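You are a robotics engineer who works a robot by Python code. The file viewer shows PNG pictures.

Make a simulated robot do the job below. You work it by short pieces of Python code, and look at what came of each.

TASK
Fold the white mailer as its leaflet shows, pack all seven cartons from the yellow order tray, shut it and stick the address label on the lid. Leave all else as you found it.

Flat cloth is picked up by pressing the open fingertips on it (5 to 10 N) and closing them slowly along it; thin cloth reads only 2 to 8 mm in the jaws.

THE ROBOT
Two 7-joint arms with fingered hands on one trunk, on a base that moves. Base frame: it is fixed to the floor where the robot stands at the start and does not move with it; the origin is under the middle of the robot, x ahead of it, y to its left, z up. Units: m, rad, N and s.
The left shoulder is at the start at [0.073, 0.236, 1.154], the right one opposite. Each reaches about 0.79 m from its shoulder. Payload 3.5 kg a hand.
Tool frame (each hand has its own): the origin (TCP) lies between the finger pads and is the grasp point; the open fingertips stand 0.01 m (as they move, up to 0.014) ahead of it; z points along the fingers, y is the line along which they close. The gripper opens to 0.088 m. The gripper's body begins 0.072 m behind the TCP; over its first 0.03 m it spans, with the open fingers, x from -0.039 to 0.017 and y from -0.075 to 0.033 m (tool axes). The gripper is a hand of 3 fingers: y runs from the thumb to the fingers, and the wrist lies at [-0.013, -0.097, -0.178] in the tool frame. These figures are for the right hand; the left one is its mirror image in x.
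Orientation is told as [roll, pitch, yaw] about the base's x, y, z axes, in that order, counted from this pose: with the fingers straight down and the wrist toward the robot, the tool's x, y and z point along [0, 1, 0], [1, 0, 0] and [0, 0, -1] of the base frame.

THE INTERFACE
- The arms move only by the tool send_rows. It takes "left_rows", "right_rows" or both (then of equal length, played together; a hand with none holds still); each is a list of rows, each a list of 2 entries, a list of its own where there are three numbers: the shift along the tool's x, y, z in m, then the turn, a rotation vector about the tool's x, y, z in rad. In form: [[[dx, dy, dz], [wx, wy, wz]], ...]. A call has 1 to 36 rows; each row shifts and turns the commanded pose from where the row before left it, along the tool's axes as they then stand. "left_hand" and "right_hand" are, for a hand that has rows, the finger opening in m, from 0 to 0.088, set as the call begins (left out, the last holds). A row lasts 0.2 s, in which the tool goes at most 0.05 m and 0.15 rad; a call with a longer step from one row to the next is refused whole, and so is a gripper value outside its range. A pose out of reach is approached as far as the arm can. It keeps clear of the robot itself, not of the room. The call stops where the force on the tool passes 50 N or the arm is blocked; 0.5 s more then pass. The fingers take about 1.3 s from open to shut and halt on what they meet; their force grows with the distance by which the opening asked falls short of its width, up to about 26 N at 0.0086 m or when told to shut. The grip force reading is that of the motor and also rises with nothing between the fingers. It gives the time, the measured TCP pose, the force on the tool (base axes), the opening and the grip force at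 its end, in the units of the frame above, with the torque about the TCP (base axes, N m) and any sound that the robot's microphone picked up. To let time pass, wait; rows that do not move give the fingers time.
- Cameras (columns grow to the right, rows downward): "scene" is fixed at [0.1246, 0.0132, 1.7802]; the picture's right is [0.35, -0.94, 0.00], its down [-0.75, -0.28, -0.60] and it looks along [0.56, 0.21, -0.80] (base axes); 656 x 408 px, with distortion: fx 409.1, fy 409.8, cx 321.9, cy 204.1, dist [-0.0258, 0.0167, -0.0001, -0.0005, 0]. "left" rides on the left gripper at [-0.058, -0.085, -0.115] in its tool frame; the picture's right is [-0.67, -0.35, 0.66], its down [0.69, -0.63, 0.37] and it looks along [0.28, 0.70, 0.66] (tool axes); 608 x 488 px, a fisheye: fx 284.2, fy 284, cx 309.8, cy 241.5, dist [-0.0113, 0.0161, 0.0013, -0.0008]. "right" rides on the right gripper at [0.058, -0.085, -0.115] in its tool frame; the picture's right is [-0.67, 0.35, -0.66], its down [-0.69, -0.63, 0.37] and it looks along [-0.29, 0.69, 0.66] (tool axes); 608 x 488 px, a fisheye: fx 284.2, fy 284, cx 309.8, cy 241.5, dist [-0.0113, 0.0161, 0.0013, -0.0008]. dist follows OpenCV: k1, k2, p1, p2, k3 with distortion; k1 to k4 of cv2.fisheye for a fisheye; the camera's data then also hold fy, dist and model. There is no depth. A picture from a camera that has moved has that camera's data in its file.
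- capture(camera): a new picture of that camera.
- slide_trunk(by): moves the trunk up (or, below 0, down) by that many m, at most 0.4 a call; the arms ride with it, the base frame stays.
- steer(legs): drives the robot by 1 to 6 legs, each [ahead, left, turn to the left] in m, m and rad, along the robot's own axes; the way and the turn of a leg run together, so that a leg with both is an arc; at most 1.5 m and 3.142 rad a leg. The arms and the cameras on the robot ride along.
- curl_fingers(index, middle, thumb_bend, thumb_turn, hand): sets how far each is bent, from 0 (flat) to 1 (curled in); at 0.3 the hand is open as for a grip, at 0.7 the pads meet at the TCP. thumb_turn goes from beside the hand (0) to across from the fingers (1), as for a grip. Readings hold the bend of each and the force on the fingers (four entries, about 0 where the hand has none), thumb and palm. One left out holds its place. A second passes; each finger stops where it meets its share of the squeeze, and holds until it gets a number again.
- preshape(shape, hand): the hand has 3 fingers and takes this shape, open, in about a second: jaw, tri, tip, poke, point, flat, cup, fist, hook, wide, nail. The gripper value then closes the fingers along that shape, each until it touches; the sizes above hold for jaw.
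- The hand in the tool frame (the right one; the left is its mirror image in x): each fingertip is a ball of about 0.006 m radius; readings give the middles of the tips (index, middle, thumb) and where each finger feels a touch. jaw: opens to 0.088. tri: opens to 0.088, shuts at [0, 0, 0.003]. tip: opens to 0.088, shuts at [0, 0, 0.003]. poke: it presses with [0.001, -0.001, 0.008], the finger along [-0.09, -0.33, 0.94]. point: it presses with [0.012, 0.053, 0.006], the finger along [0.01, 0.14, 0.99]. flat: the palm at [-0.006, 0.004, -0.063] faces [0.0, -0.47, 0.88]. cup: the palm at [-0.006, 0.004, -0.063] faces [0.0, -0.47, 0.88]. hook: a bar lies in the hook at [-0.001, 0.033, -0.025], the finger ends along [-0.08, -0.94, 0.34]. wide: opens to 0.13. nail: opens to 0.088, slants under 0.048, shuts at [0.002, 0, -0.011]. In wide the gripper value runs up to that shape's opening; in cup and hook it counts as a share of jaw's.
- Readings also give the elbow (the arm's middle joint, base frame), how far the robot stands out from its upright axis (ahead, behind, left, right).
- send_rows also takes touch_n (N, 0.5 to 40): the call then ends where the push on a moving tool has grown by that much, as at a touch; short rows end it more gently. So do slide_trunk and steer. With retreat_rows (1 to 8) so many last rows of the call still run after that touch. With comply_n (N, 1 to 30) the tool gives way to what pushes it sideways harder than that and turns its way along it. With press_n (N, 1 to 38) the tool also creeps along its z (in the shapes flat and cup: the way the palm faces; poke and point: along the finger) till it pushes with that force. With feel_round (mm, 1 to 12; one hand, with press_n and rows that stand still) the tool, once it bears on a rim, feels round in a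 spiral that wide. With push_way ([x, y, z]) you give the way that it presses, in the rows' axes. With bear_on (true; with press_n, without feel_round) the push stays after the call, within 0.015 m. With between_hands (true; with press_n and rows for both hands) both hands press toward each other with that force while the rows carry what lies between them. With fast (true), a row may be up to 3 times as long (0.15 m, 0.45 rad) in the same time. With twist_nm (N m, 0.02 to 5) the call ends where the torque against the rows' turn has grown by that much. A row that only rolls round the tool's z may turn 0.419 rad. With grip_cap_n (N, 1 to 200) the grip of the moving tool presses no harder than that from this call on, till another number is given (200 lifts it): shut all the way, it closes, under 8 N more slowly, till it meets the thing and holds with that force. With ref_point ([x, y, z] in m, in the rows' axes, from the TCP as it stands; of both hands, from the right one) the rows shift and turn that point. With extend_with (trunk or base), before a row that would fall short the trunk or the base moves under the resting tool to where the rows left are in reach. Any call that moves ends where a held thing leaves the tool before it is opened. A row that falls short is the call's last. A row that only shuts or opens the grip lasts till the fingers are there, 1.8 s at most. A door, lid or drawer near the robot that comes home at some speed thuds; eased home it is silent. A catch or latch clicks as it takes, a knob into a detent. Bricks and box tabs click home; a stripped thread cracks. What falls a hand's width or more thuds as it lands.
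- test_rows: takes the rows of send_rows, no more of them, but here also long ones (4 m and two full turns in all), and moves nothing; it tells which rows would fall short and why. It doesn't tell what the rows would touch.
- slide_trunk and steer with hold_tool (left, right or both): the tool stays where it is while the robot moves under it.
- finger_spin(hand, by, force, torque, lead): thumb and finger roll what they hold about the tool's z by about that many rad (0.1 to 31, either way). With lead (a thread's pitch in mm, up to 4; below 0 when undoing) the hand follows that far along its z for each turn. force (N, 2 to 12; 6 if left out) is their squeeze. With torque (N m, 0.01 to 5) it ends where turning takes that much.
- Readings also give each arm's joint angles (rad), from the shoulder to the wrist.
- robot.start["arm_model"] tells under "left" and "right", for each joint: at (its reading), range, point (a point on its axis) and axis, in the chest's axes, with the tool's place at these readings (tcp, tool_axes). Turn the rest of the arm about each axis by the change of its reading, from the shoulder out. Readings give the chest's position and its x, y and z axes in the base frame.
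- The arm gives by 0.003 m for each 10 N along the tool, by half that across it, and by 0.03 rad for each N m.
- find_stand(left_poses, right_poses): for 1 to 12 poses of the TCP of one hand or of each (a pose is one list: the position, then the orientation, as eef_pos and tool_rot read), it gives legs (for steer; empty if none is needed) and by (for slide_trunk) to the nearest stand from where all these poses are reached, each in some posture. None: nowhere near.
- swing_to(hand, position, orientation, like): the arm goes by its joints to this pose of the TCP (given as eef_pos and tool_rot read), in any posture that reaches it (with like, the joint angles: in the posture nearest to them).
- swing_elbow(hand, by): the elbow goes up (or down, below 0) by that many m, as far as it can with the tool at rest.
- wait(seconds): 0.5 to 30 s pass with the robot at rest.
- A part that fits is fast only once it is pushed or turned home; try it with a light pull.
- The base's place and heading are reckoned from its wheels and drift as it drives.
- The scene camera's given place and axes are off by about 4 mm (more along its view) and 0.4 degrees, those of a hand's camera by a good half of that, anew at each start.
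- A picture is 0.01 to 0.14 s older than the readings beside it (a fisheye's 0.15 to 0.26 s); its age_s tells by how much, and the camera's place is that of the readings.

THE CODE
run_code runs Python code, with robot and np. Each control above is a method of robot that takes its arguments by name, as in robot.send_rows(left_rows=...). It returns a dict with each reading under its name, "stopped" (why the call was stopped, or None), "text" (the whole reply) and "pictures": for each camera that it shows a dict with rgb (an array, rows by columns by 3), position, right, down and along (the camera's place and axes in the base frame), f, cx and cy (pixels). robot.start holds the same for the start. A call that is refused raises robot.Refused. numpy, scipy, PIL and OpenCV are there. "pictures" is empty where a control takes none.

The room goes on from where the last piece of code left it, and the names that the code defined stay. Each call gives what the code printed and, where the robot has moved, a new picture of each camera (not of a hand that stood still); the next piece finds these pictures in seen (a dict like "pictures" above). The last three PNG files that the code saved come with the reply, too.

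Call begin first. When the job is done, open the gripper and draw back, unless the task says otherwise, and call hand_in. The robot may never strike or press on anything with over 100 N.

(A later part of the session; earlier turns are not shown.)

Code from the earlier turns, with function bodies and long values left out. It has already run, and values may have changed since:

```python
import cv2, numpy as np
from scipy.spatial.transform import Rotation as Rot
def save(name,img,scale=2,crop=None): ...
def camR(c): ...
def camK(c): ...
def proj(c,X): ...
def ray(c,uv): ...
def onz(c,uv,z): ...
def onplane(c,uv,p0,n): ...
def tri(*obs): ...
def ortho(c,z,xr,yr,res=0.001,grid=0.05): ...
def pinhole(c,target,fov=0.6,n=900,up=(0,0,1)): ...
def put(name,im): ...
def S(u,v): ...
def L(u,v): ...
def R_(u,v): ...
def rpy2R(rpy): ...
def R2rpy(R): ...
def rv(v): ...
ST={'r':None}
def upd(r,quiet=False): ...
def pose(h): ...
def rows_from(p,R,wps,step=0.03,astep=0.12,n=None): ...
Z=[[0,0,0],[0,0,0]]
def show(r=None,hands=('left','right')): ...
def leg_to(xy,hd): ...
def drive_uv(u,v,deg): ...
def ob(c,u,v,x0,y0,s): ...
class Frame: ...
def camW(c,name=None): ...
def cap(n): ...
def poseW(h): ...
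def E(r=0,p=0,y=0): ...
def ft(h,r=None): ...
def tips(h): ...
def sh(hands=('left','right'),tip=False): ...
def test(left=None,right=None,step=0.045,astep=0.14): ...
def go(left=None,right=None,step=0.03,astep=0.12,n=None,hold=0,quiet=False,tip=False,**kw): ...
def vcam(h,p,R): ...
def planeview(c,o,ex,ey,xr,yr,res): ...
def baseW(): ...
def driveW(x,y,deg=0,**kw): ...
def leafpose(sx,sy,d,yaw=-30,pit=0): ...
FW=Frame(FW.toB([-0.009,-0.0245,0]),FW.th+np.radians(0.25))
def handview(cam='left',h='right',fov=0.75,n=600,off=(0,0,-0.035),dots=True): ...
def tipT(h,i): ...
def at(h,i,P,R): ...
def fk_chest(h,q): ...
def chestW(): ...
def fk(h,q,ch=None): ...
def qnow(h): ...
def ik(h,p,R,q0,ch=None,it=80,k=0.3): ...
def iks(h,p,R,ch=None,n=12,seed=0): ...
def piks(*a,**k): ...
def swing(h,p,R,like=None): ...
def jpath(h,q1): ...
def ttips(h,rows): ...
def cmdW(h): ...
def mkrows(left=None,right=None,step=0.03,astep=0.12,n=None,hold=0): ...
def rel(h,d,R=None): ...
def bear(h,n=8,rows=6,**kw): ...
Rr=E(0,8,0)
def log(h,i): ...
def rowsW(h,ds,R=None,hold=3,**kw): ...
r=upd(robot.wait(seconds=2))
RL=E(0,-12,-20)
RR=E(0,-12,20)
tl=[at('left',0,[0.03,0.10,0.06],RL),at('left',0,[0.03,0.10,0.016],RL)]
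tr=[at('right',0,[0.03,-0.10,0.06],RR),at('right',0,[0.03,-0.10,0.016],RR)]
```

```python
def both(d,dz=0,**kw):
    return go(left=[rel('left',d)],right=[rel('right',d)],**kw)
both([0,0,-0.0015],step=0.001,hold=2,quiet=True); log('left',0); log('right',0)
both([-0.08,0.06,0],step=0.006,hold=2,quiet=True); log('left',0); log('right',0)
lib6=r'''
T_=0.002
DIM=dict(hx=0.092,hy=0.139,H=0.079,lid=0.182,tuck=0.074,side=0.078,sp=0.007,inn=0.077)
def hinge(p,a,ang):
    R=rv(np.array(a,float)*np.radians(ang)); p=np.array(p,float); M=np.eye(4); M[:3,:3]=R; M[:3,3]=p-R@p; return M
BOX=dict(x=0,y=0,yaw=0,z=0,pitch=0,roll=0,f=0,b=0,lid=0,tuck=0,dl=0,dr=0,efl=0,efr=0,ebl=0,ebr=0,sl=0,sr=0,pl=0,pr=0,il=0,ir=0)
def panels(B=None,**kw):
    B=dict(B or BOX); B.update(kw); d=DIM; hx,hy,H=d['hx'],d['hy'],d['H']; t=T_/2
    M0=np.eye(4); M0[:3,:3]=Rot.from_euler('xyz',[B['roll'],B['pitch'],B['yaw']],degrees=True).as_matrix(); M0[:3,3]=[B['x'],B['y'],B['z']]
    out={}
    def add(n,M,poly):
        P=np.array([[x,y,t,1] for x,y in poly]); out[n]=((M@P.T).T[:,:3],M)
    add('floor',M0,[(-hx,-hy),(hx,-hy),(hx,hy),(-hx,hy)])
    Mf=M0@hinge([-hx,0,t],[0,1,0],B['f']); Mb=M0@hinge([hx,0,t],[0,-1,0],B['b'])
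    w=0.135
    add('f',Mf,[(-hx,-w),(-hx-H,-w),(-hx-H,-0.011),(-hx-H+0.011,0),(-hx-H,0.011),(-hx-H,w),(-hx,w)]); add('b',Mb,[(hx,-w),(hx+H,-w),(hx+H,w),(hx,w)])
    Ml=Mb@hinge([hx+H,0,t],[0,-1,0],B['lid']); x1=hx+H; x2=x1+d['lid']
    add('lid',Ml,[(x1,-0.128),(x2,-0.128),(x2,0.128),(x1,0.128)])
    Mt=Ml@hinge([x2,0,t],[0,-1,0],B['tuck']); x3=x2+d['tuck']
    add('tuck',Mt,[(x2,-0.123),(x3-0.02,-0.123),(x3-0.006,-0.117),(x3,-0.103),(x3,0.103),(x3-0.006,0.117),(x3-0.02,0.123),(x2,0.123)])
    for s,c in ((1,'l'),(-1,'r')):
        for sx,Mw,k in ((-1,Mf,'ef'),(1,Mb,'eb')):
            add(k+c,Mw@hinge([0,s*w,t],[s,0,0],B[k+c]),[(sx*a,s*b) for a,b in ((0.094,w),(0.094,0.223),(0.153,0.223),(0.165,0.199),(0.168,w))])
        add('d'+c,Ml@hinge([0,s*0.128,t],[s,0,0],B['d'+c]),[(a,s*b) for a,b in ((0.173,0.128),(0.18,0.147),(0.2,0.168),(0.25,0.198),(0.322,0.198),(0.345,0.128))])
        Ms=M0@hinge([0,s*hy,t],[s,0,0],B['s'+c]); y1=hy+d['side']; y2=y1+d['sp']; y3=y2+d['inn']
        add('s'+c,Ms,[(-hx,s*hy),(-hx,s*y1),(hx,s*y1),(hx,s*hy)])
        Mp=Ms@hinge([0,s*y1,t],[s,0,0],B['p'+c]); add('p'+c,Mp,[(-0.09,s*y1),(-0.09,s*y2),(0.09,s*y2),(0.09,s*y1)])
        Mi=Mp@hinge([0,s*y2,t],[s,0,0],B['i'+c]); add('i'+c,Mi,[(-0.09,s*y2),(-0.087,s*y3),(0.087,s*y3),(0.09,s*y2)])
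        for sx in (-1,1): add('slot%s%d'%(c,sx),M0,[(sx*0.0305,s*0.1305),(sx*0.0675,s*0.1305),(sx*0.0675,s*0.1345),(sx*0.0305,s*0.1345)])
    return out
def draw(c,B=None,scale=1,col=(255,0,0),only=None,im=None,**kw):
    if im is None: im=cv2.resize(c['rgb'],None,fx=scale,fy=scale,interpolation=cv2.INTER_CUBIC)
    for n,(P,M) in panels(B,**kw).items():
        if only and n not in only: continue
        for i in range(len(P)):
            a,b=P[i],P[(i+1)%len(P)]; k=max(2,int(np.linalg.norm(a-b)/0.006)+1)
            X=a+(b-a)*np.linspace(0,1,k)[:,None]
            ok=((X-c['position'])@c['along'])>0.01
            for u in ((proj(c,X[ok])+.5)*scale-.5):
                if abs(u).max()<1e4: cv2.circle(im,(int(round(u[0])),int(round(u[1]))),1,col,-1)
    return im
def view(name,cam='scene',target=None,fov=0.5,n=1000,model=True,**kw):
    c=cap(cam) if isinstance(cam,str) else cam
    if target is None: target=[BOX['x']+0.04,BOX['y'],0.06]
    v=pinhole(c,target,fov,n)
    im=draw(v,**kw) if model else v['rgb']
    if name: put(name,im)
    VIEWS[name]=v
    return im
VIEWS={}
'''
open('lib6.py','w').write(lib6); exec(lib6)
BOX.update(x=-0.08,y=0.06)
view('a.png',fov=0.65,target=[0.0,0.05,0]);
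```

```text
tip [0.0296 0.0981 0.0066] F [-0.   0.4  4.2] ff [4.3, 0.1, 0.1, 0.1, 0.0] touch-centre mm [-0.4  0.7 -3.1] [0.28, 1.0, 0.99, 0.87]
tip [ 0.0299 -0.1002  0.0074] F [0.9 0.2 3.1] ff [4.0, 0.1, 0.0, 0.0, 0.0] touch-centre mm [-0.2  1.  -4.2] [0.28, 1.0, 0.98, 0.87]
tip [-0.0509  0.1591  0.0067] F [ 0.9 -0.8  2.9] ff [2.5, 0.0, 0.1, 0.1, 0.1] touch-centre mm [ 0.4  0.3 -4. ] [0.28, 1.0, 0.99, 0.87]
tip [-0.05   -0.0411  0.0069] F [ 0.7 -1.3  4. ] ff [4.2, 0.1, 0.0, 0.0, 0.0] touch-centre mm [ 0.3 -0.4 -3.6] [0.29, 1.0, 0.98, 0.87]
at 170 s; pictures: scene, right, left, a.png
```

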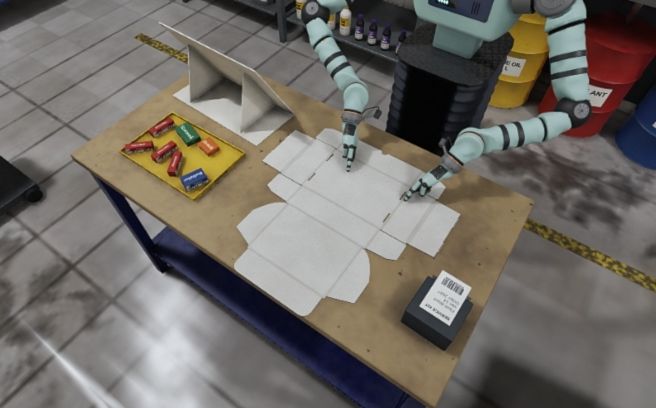

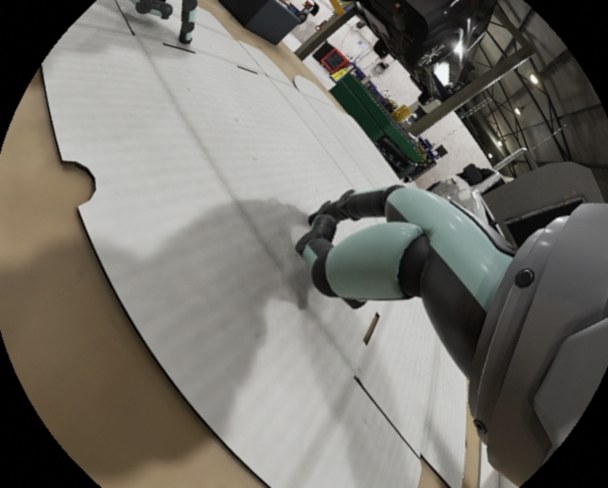

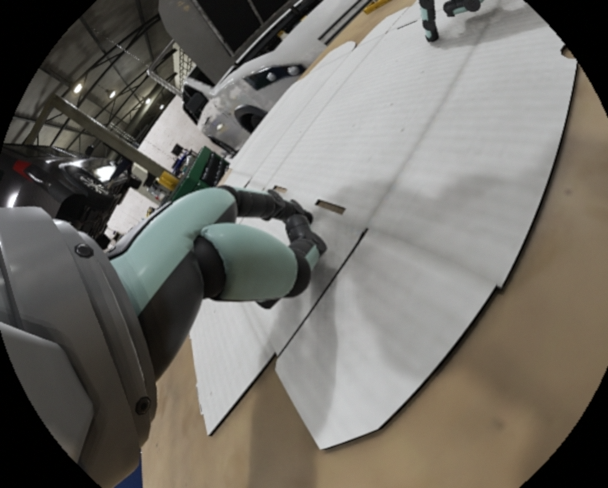

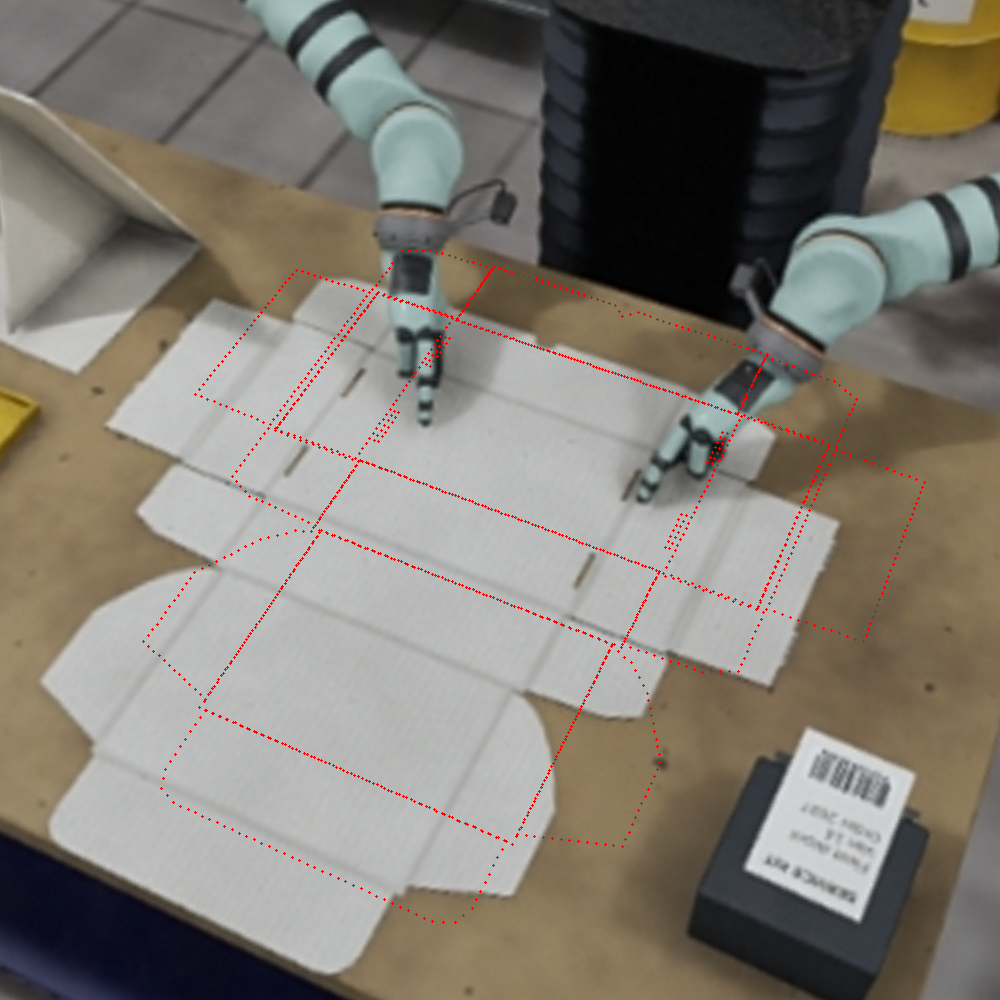

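```python
both([0,0,0.012],quiet=True)
go(left=[at('left',0,[0.04,0.11,0.018],RL),at('left',0,[0.04,0.11,0.008],RL)],right=[at('right',0,[0.04,-0.09,0.018],RR),at('right',0,[0.04,-0.09,0.008],RR)],step=0.015,quiet=True)
both([0,0,-0.006],step=0.001,hold=2,quiet=True); log('left',0); log('right',0)
o0=ortho(cap('scene'),0.002,(-0.3,0.46),(-0.38,0.42),0.001,0.05)
both([-0.03,0.02,0],step=0.002,quiet=True); log('left',0); log('right',0)
o1=ortho(cap('scene'),0.002,(-0.3,0.46),(-0.38,0.42),0.001,0.05)
put('a.png',np.hstack([o0,o1]))
```

```text
tip [0.041  0.1092 0.0061] F [-1.5  1.5  7.2] ff [7.6, 0.1, 0.1, 0.1, 0.0] touch-centre mm [ 0.4  0.  -4. ] [0.27, 1.0, 0.99, 0.87]
tip [ 0.041  -0.0884  0.0067] F [-0.8 -1.7  4.7] ff [5.8, 0.0, 0.0, 0.0, 0.0] touch-centre mm [-0.6 -0.3 -3.2] [0.28, 1.0, 0.98, 0.87]
tip [0.0091 0.1293 0.0073] F [ 2.2 -1.9  6. ] ff [6.2, 0.0, 0.0, 0.1, 0.0] touch-centre mm [-0.8 -0.7 -4.1] [0.3, 1.0, 0.99, 0.87]
tip [ 0.0108 -0.069   0.006 ] F [ 1.6 -1.1  7.9] ff [7.8, 0.1, 0.0, 0.0, 0.1] touch-centre mm [ 1.   0.7 -2.8] [0.29, 1.0, 0.98, 0.87]
at 180 s; pictures: scene, right, left, a.png
```

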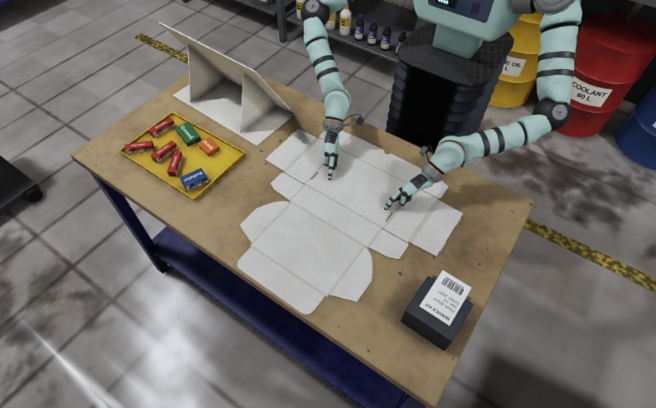

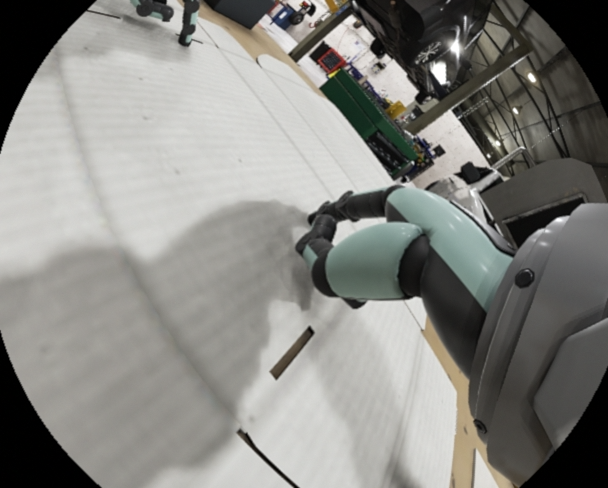

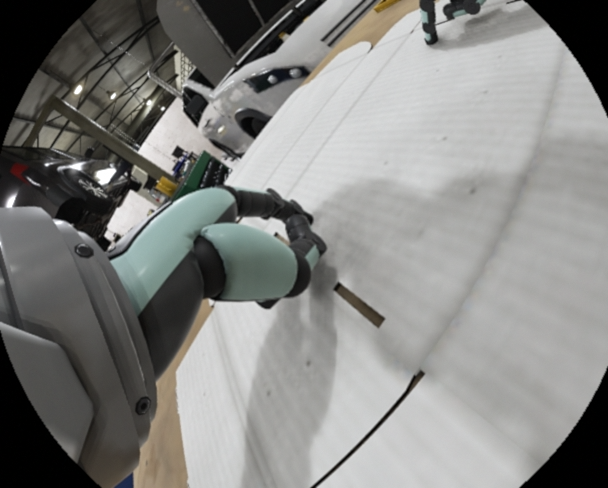

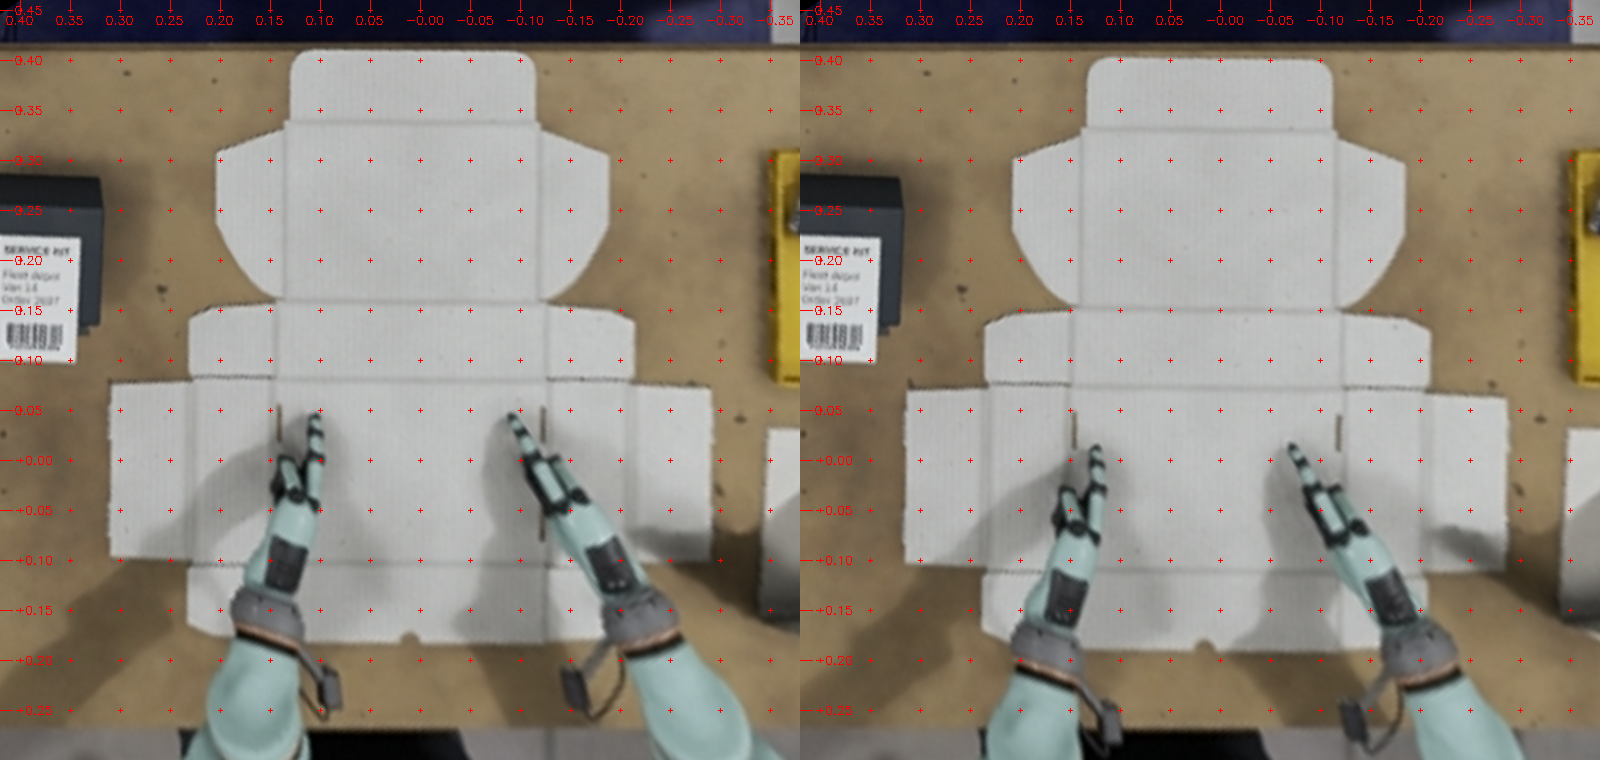

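```python
BOX.update(x=-0.0195,y=0.0135,yaw=-0.9)
def bx(x,y,z=0):
    return np.array([BOX['x'],BOX['y'],BOX['z']])+rv([0,0,np.radians(BOX['yaw'])])@np.array([x,y,z],float)
both([0,0,0.03],quiet=True)
RL=E(0,-5,0); RR=E(0,-5,-10)
pl=bx(0.102,0.236,0); pr=bx(0.102,-0.236,0); print(pl,pr)
tl=[at('left',0,pl+[0,0,0.035],RL),at('left',0,pl+[0,0,0.014],RL)]
tr=[at('right',0,pr+[0,0,0.035],RR),at('right',0,pr+[0,0,0.014],RR)]
test(left=tl,right=tr)
for h,t in (('left',tl),('right',tr)):
    q,e,m=ik(h,*t[-1],qnow(h)); print(q.round(2),m,fk(h,q)[2][3:].round(3).tolist())
```

```text
[0.0862 0.2479 0.    ] [ 0.0788 -0.2241  0.    ]
every row is in reach
[ 0.78  0.57 -0.81  1.07  0.69 -0.88  0.97] 0.9684586671101296 [[-0.333, 0.38, 0.253], [-0.246, 0.36, 0.218], [-0.078, 0.271, 0.178], [-0.041, 0.271, 0.137]]
[ 0.83  0.66 -1.01  1.15  0.66 -0.96  1.37] 1.064643558819116 [[-0.326, -0.346, 0.274], [-0.242, -0.322, 0.234], [-0.087, -0.22, 0.178], [-0.05, -0.226, 0.137]]
at 181 s; pictures: scene, right, left
```

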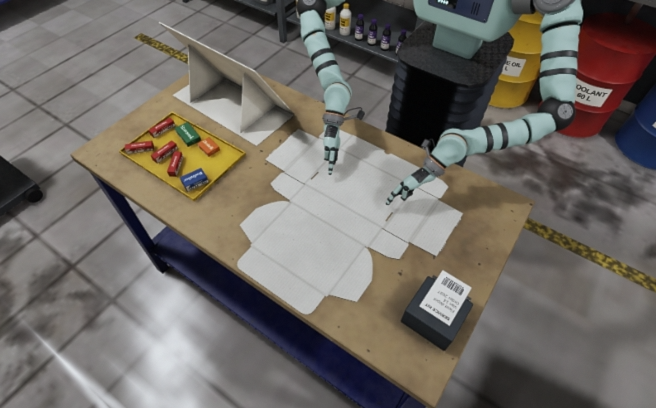

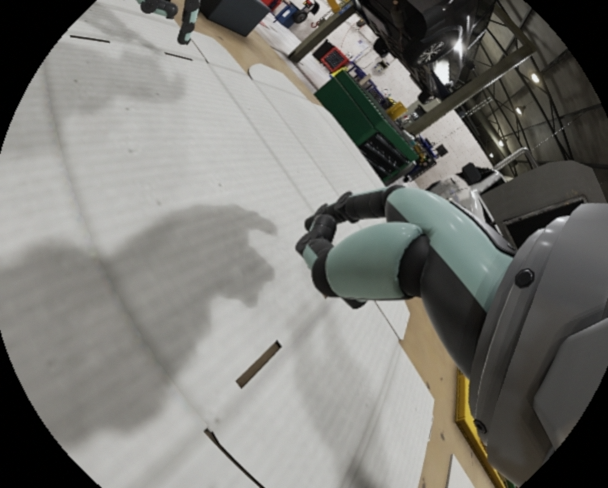

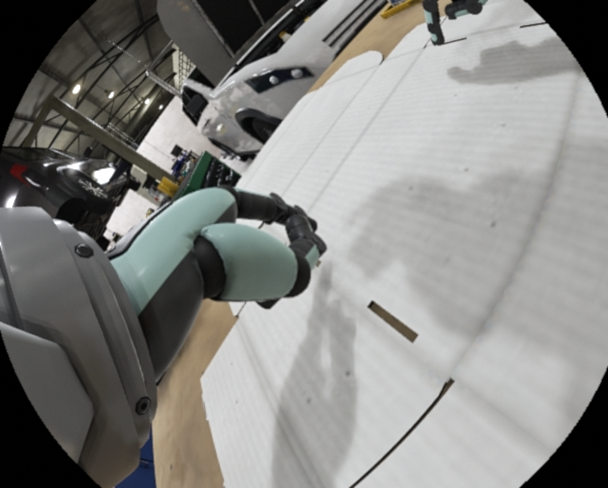

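```python
go(left=tl,right=tr,hold=2,quiet=True)
go(left=[at('left',0,pl+[0,0,0.0045],RL)],right=[at('right',0,pr+[0,0,0.0045],RR)],step=0.0015,hold=3,quiet=True); log('left',0); log('right',0)
both([-0.012,0.004,0],step=0.002,hold=3,quiet=True); log('left',0); log('right',0)
both([-0.068,0.046,0],step=0.005,hold=3,quiet=True); log('left',0); log('right',0)
put('a.png',ortho(cap('scene'),0.002,(-0.4,0.46),(-0.38,0.46),0.0008,0.05))
```

```text
tip [0.0886 0.2503 0.0052] F [-0.3  0.1  0.5] ff [0.7, 0.1, 0.1, 0.1, 0.1] touch-centre mm [-1.5 -0.6 -5.3] [0.29, 1.0, 0.99, 0.87]
tip [ 0.0794 -0.2245  0.0068] F [ 0.  -0.   0.4] ff [0.4, 0.0, 0.0, 0.1, 0.1] touch-centre mm None [0.29, 1.0, 0.98, 0.87]
tip [0.0753 0.2522 0.0051] F [0.5 0.1 0.7] ff [0.9, 0.0, 0.0, 0.1, 0.0] touch-centre mm [-1.2 -0.2 -5.7] [0.29, 1.0, 0.99, 0.87]
tip [ 0.0688 -0.2195  0.0064] F [ 0.3 -0.2  0.1] ff [0.3, 0.0, 0.1, 0.0, 0.1] touch-centre mm [-4.8  0.  -2.9] [0.29, 1.0, 0.98, 0.87]
tip [0.0063 0.2979 0.0058] F [ 0.8 -0.7  2.8] ff [2.1, 0.0, 0.1, 0.0, 0.0] touch-centre mm [-0.4  0.1 -5.1] [0.28, 1.0, 0.99, 0.87]
tip [ 0.     -0.1736  0.0073] F [ 0.9 -0.5  2.4] ff [2.6, 0.0, 0.0, 0.0, 0.1] touch-centre mm [-1.3  0.6 -4.6] [0.29, 1.0, 0.98, 0.87]
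at 191 s; pictures: scene, right, left, a.png
```

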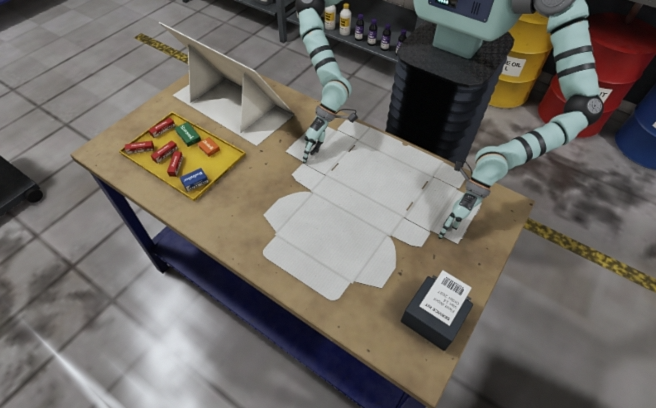

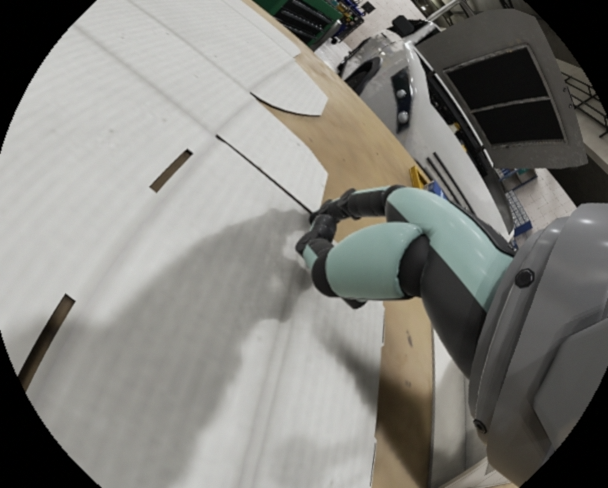

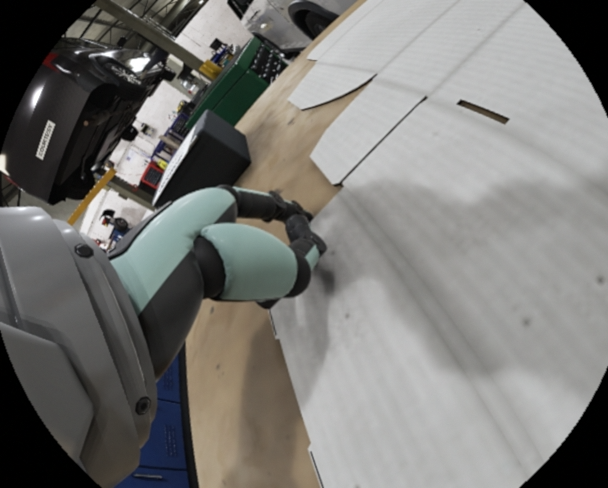

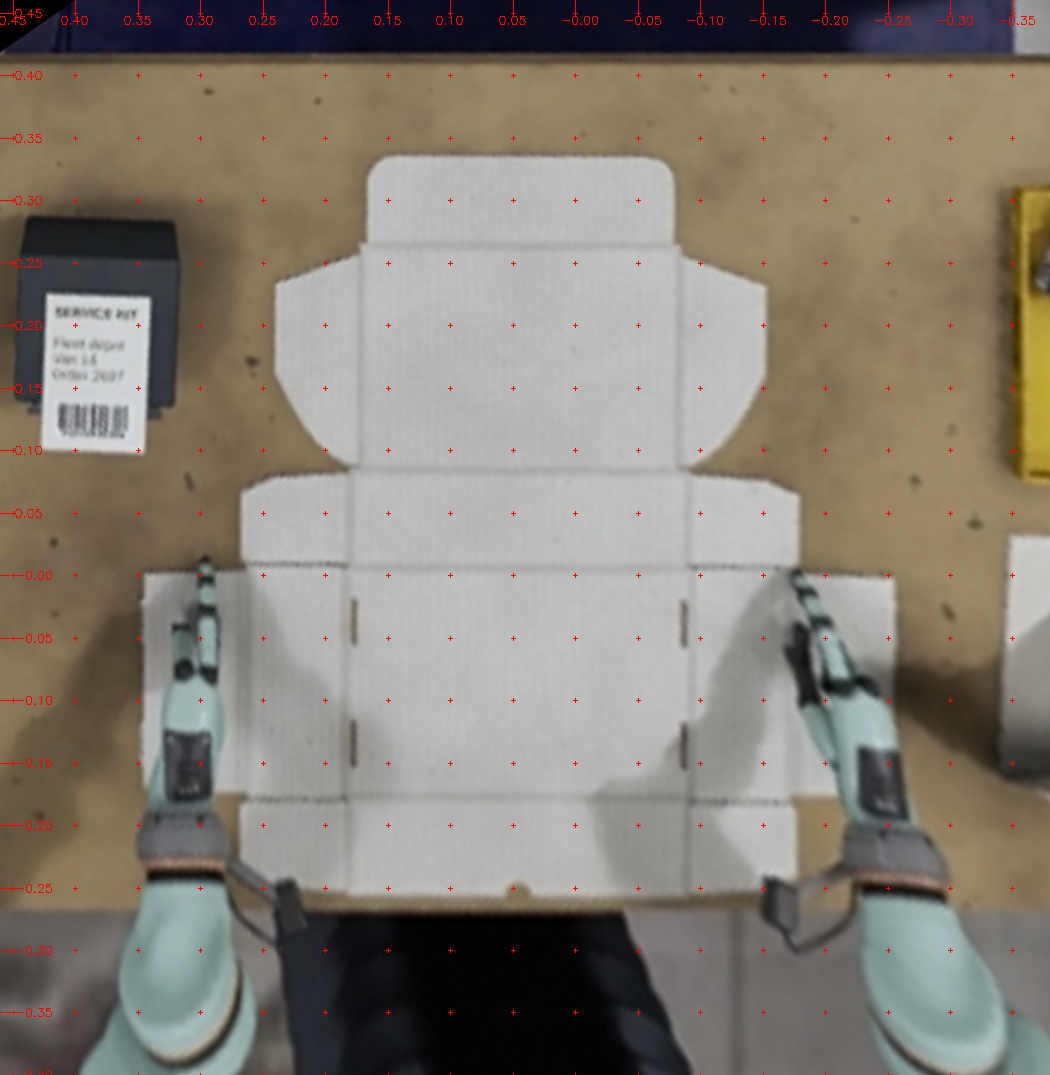

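```python
both([0,0,0.03],quiet=True)
r=driveW(-0.68,0.05,0,hold_tool='both'); sh()
BOX.update(x=-0.0865,y=0.0455,yaw=-0.1)
RL=E(0,0,0); RR=E(0,0,0)
pl=bx(0.103,0.237,0); pr=bx(0.103,-0.237,0)
tl=[at('left',0,pl+[0,0,0.035],RL),at('left',0,pl+[0,0,0.012],RL)]
tr=[at('right',0,pr+[0,0,0.035],RR),at('right',0,pr+[0,0,0.012],RR)]
test(left=tl,right=tr)
go(left=tl,right=tr,hold=2,quiet=True)
go(left=[at('left',0,pl+[0,0,0.003],RL)],right=[at('right',0,pr+[0,0,0.0025],RR)],step=0.0015,hold=3,quiet=True); log('left',0); log('right',0)
view('a.png',fov=0.65,target=[-0.05,0.05,0]);
```

```text
base [-0.68  0.05  0.02]
left p [-0.0482  0.3108  0.0269] rpy [ 0.  -4.8  0. ] F [-0.4 -0.2  0. ] w 0.0001 g 0.1 ff [0.0, 0.1, 0.0, 0.1, 0.0, 0.0] elb [-0.43  0.42  0.27]
right p [-0.0536 -0.174   0.0303] rpy [-0.1 -4.9 -9.9] F [0.7 0.1 0. ] w 0.0001 g 0.1 ff [0.0, 0.1, 0.0, 0.0, 0.0, 0.0] elb [-0.38 -0.31  0.34]
every row is in reach
tip [0.0177 0.2825 0.0037] F [-0.2 -0.1  1.2] ff [1.9, 0.0, 0.1, 0.0, 0.0] touch-centre mm [ 0.3 -0.1 -3.8] [0.29, 1.0, 0.99, 0.87]
tip [ 0.0169 -0.1927  0.0044] F [-1.1 -0.8  3.3] ff [3.0, 0.1, 0.0, 0.0, 0.0] touch-centre mm [ 0.6 -0.2 -4.5] [0.29, 1.0, 0.98, 0.87]
at 199 s; pictures: scene, right, left, a.png
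```

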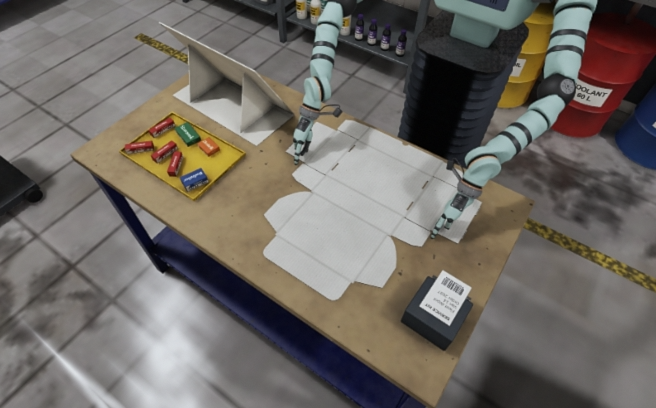

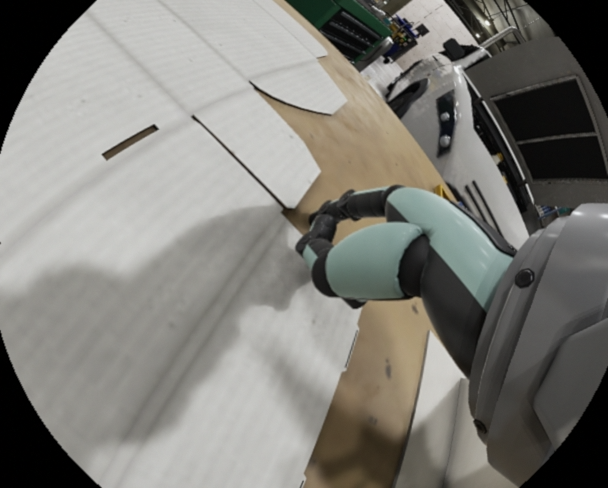

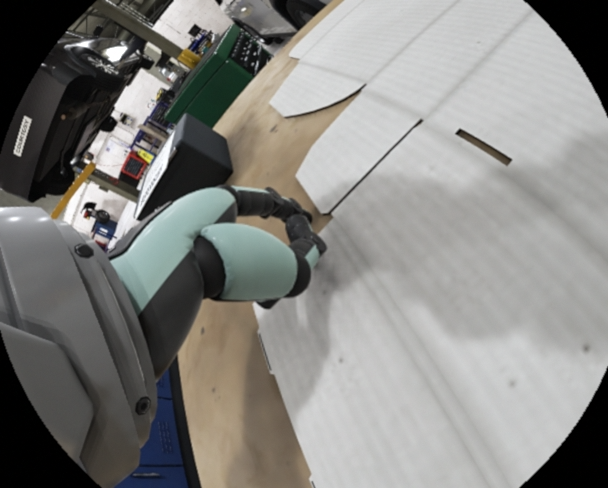

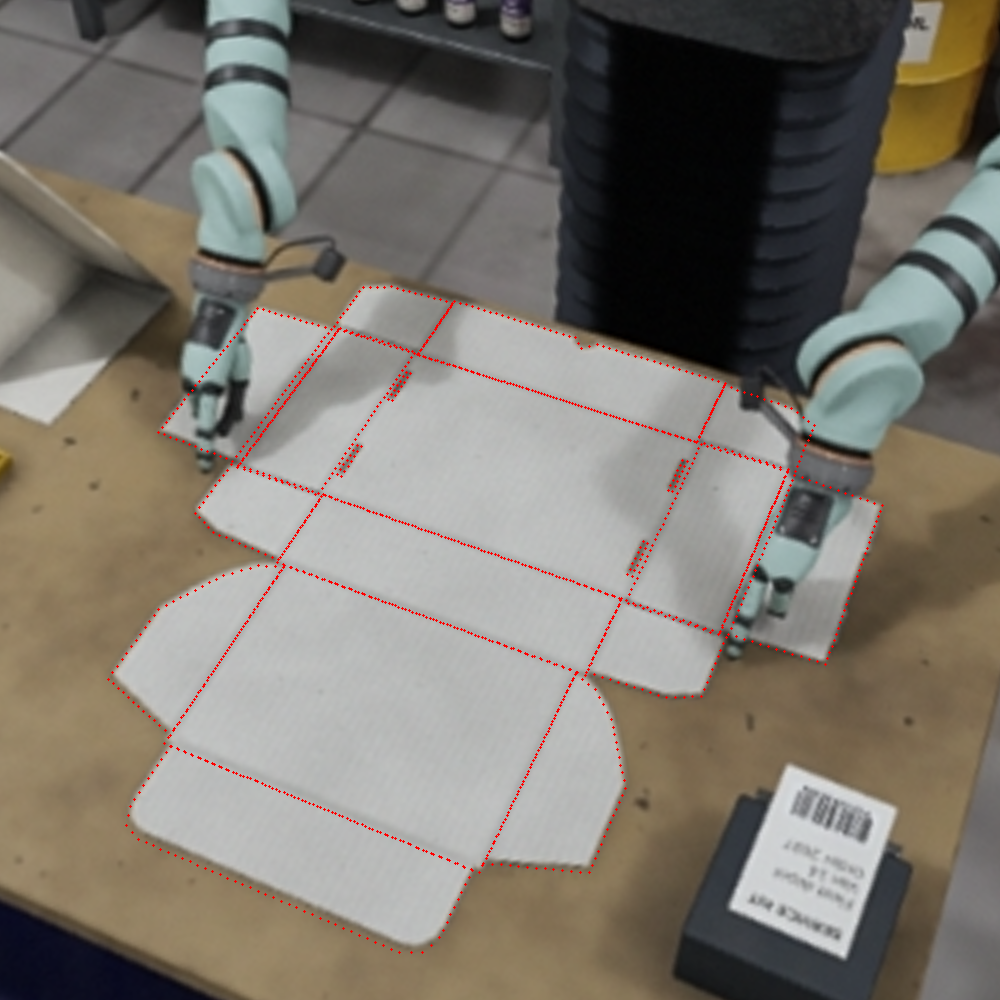

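```python
both([-0.02,0,0],step=0.002,hold=3,quiet=True); log('left',0); log('right',0)
both([-0.05,0.008,0],step=0.004,hold=3,quiet=True); log('left',0); log('right',0)
both([-0.058,0.008,0],step=0.004,hold=3,quiet=True); log('left',0); log('right',0)
put('a.png',ortho(cap('scene'),0.002,(-0.45,0.36),(-0.38,0.46),0.0008,0.05))
```

```text
tip [-0.0042  0.2815  0.0027] F [0.7 0.2 1.7] ff [2.0, 0.0, 0.0, 0.1, 0.0] touch-centre mm [-0.4 -0.4 -3.4] [0.29, 1.0, 0.99, 0.87]
tip [-0.0034 -0.1896  0.0034] F [1.4 0.3 3.6] ff [3.5, 0.1, 0.0, 0.0, 0.1] touch-centre mm [ 1.5  0.8 -2.9] [0.29, 1.0, 0.98, 0.87]
tip [-0.0535  0.2894  0.0041] F [ 0.6 -0.7  1.7] ff [1.9, 0.0, 0.1, 0.0, 0.0] touch-centre mm [ 0.4 -0.2 -4.7] [0.29, 1.0, 0.99, 0.87]
tip [-0.053  -0.1828  0.0046] F [1.4 0.1 3.5] ff [4.0, 0.0, 0.0, 0.0, 0.0] touch-centre mm [ 1.4  0.8 -4.3] [0.29, 1.0, 0.98, 0.87]
tip [-0.1119  0.2975  0.0038] F [ 0.6 -0.2  1.4] ff [1.5, 0.0, 0.0, 0.0, 0.1] touch-centre mm [-1.2 -0.6 -4. ] [0.3, 1.0, 0.99, 0.87]
tip [-0.1121 -0.175   0.0051] F [ 0.8 -0.2  3.3] ff [3.4, 0.1, 0.1, 0.1, 0.1] touch-centre mm [-0.2  1.3 -4.6] [0.3, 1.0, 0.98, 0.87]
at 209 s; pictures: scene, right, left, a.png
```

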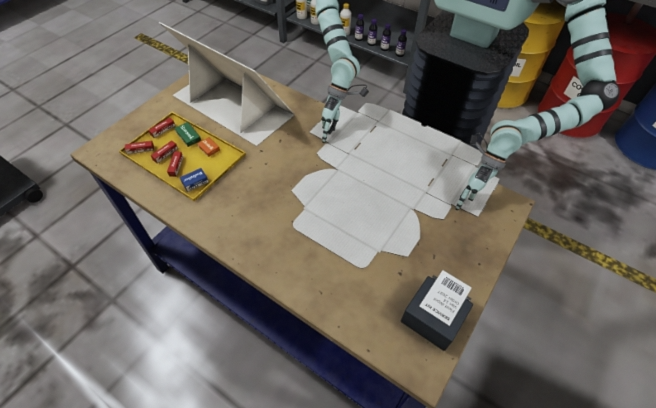

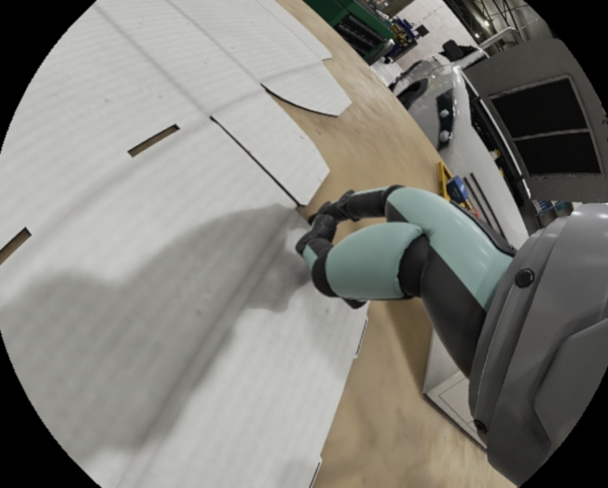

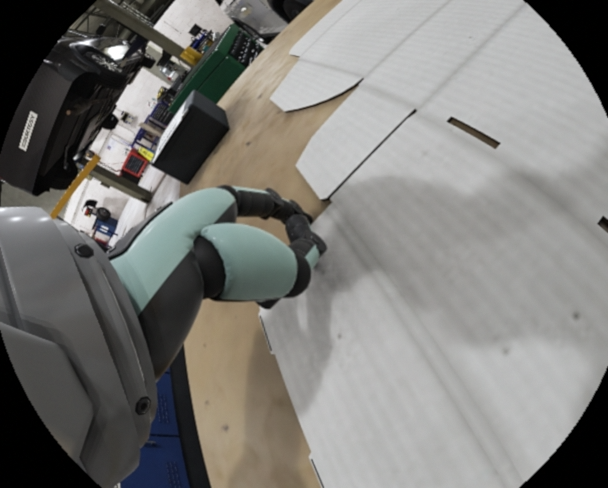

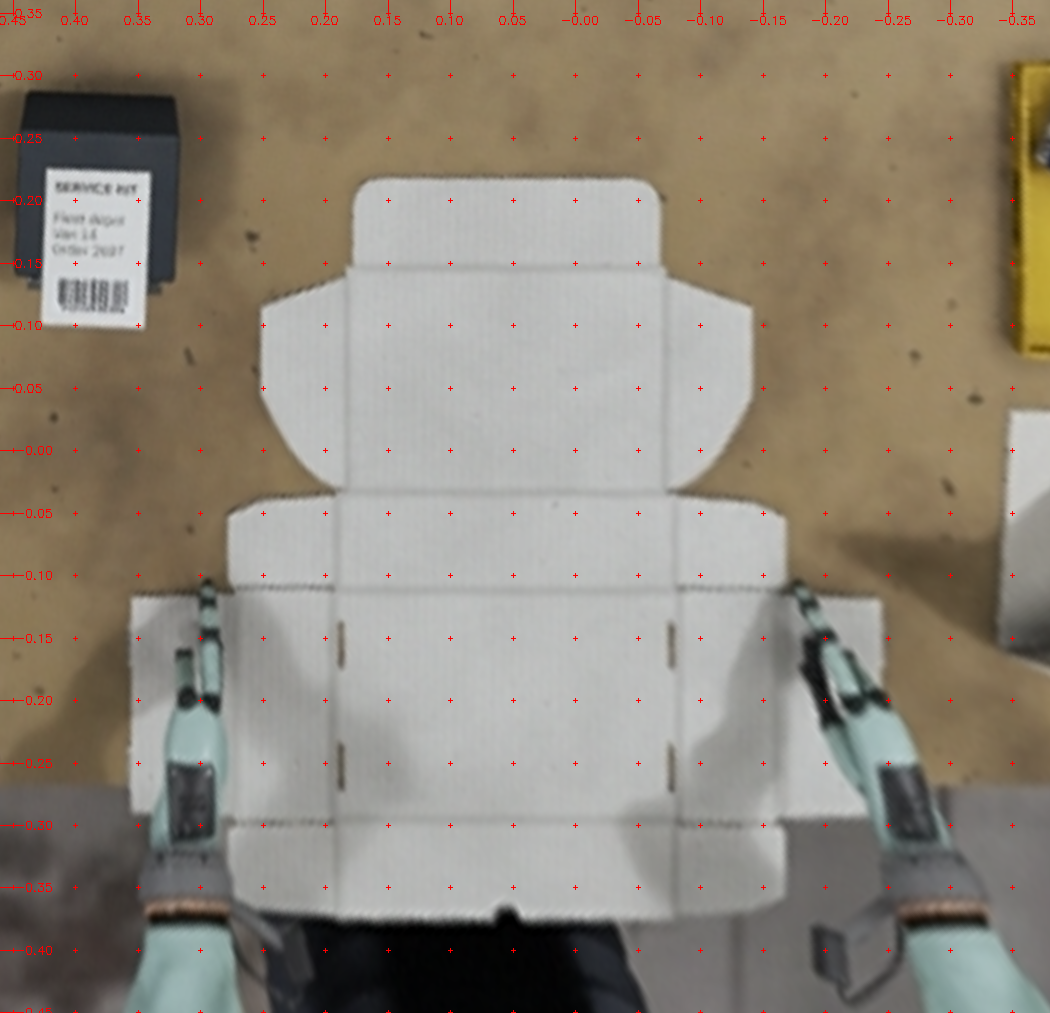

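```python
BOX.update(x=-0.2035,y=0.055,yaw=0.0)
both([0.004,0,0],quiet=True); both([0,0,0.10],quiet=True)
driveW(-0.78,0.055,0)
def thumbhook(h):
    upd(robot.preshape(shape='nail',hand=h))
    upd(robot.send_rows(**{h+'_rows':[Z]*12,h+'_hand':0.046}))
    upd(robot.curl_fingers(index=0.0,middle=0.0,hand=h)); r=upd(robot.wait(seconds=3.5)); print(r[h+'_fingertips'],r[h+'_bend'])
thumbhook('right')
RL=E(0,8,-30); RR=E(0,-20,0)
tl=[at('left',0,[-0.15,0.135,0.08],RL),at('left',0,[-0.15,0.135,0.012],RL)]
def fw_pt(th,r=0.066,y=-0.04,off=0.006):
    t=np.radians(th); return bx(-0.092-r*np.cos(t)-off*np.sin(t),y,0.001+r*np.sin(t)-off*np.cos(t))
tr=[at('right',2,fw_pt(0,0.10)+[0,0,0.08],RR),at('right',2,fw_pt(-6,0.10),RR)]
test(left=tl,right=tr+[at('right',2,fw_pt(t),RR) for t in (-8,30,60,90,120)])
go(left=tl,right=tr,hold=2,tip=True); print(qnow('left'),qnow('right'))
bear('left',8,rows=8)
view('a.png',fov=0.5,target=[-0.2,0.05,0.05]);
```

```text
base [-0.775  0.057 -0.209]
[[0.0096, 0.0809, -0.0213], [-0.0093, 0.0888, -0.0166], [0.0001, -0.0305, -0.0111]] [0.0, 0.0, 0.38, 1.0]
every row is in reach
left p [-0.1913  0.1706  0.0201] rpy [ -0.1   7.9 -29.7] F [-0.3 -0.3  0.6] w 0.0 g 0.1 ff [0.0, 0.1, 0.0, 0.1, 0.1, 0.0] elb [-0.49  0.36  0.27]
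   tips [[-0.1512, 0.1347, 0.0128], [-0.1868, 0.1773, 0.0682], [-0.1744, 0.1433, 0.0394]]
right p [-0.3636  0.0145 -0.0172] rpy [ -0.1 -20.1  -0.2] F [ 0.  -0.1  0.1] w 0.0968 g 0.0 ff [0.0, 0.1, 0.0, 0.1, 0.1, 0.1] elb [-0.53 -0.26  0.23]
   tips [[-0.2943, 0.0246, 0.029], [-0.2858, 0.0058, 0.029], [-0.3961, 0.0147, -0.0173]]
[ 0.932  0.435 -0.892  0.998  1.19  -1.058  0.4  ] [ 0.824  0.449 -1.616  1.71   0.271 -1.712  2.402]
left p [-0.19    0.1695  0.0142] rpy [ -0.3   7.  -29.8] F [-1.8  1.   9.3] w 0.0805 g 0.0 ff [8.4, 0.0, 0.0, 0.0, 0.0, 0.0] elb [-0.49  0.36  0.27]
   tips [[-0.1504, 0.1338, 0.0078], [-0.186, 0.1767, 0.0622], [-0.1733, 0.1424, 0.034]]
   > left_touch: [[-0.0109, 0.0567, 0.0043], -, -]
at 228 s; pictures: scene, right, left, a.png
```

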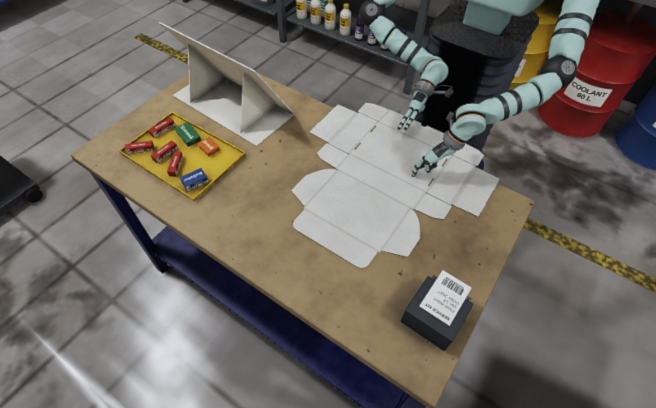

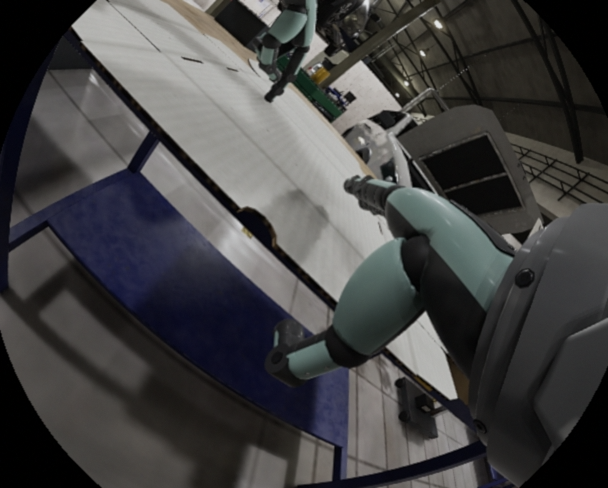

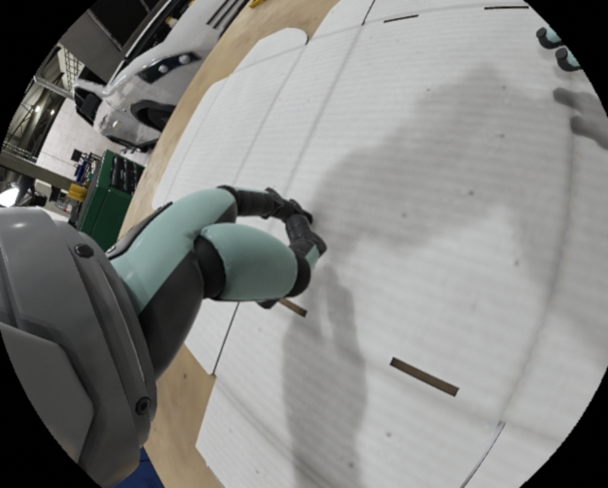

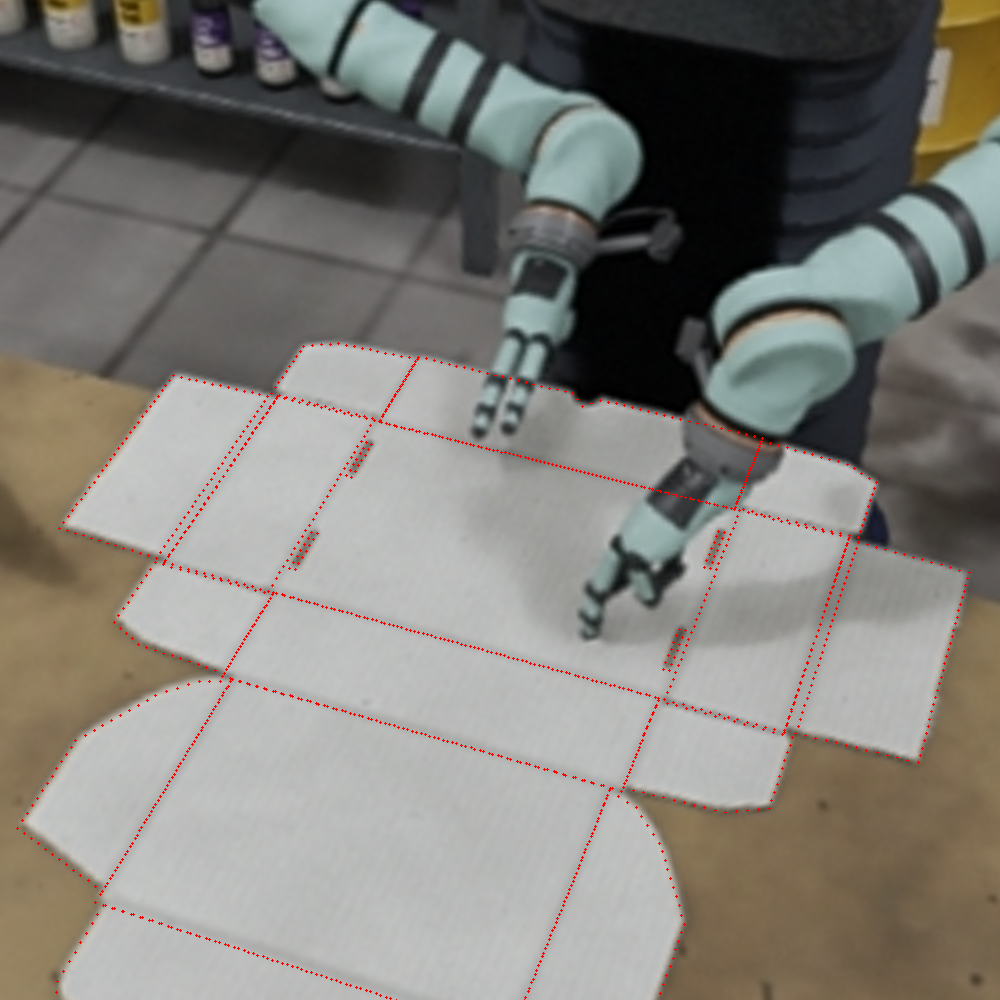

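```python
RL=E(0,8,-50)
go(left=[rel('left',[0,0,0.015]),at('left',0,[-0.195,0.125,0.02],RL),at('left',0,[-0.195,0.125,0.011],RL)],quiet=True,hold=1)
bear('left',10,rows=8); print(qnow('left'))
go(right=[at('right',2,fw_pt(-7),RR)],step=0.008,hold=3,quiet=True); log('right',2)
for th in (0,5,10,20,30):
    go(right=[at('right',2,fw_pt(th),RR)],step=0.003,hold=4,quiet=True); print(th,end=' '); log('right',2)
view('a.png',fov=0.5,target=[-0.2,0.05,0.05],f=30);
view('b.png','left',fov=1.2,target=[-0.3,0.0,0.03],f=30);
```

```text
left p [-0.2217  0.1723  0.0137] rpy [ -0.3   6.8 -50.2] F [-0.6  1.1 11.1] w 0.0001 g 0.0 ff [10.7, 0.1, 0.0, 0.0, 0.0, 0.0] elb [-0.5   0.38  0.26]
   tips [[-0.1963, 0.1237, 0.0073], [-0.2155, 0.1778, 0.0617], [-0.2155, 0.1412, 0.0336]]
   > left_touch: [[-0.0105, 0.0574, 0.0044], -, -]
[ 0.873  0.482 -0.866  1.065  1.408 -1.066 -0.061]
tip [-0.3629  0.0159 -0.0141] F [-4.3 -1.2 -0.5] ff [0.0, 0.0, 0.0, 0.2, 4.2] touch-centre mm [-12.6  -4.3  14.7] [0.0, 0.0, 0.38, 1.0]
0 tip [-0.3626  0.0169 -0.0046] F [-2.5 -0.2 -0.9] ff [0.0, 0.0, 0.0, 0.0, 2.3] touch-centre mm [-12.2  -2.5   9.9] [0.0, 0.0, 0.38, 1.0]
5 tip [-0.3628  0.0163 -0.0001] F [-0.9  0.2 -2.3] ff [0.0, 0.0, 0.0, 0.0, 2.4] touch-centre mm [-4.9 -0.8  6.3] [0.0, 0.0, 0.38, 1.0]
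10 tip [-0.3629  0.0141  0.0045] F [-1.5 -0.3 -2.8] ff [0.1, 0.0, 0.0, 0.0, 3.4] touch-centre mm [-1.7  0.6  6.1] [0.0, 0.0, 0.38, 1.0]
20 tip [-0.3601  0.0163  0.0168] F [-2.2 -0.3 -4. ] ff [0.1, 0.1, 0.1, 0.0, 5.2] touch-centre mm [-0.9 -0.8  4.9] [0.0, 0.0, 0.38, 1.0]
30 tip [-0.3587  0.0157  0.028 ] F [-2.9 -0.4 -4.1] ff [0.1, 0.1, 0.1, 0.1, 5.6] touch-centre mm [ 0.7 -0.7  4.8] [0.0, 0.0, 0.38, 1.0]
at 241 s; pictures: scene, right, left, a.png, b.png
```

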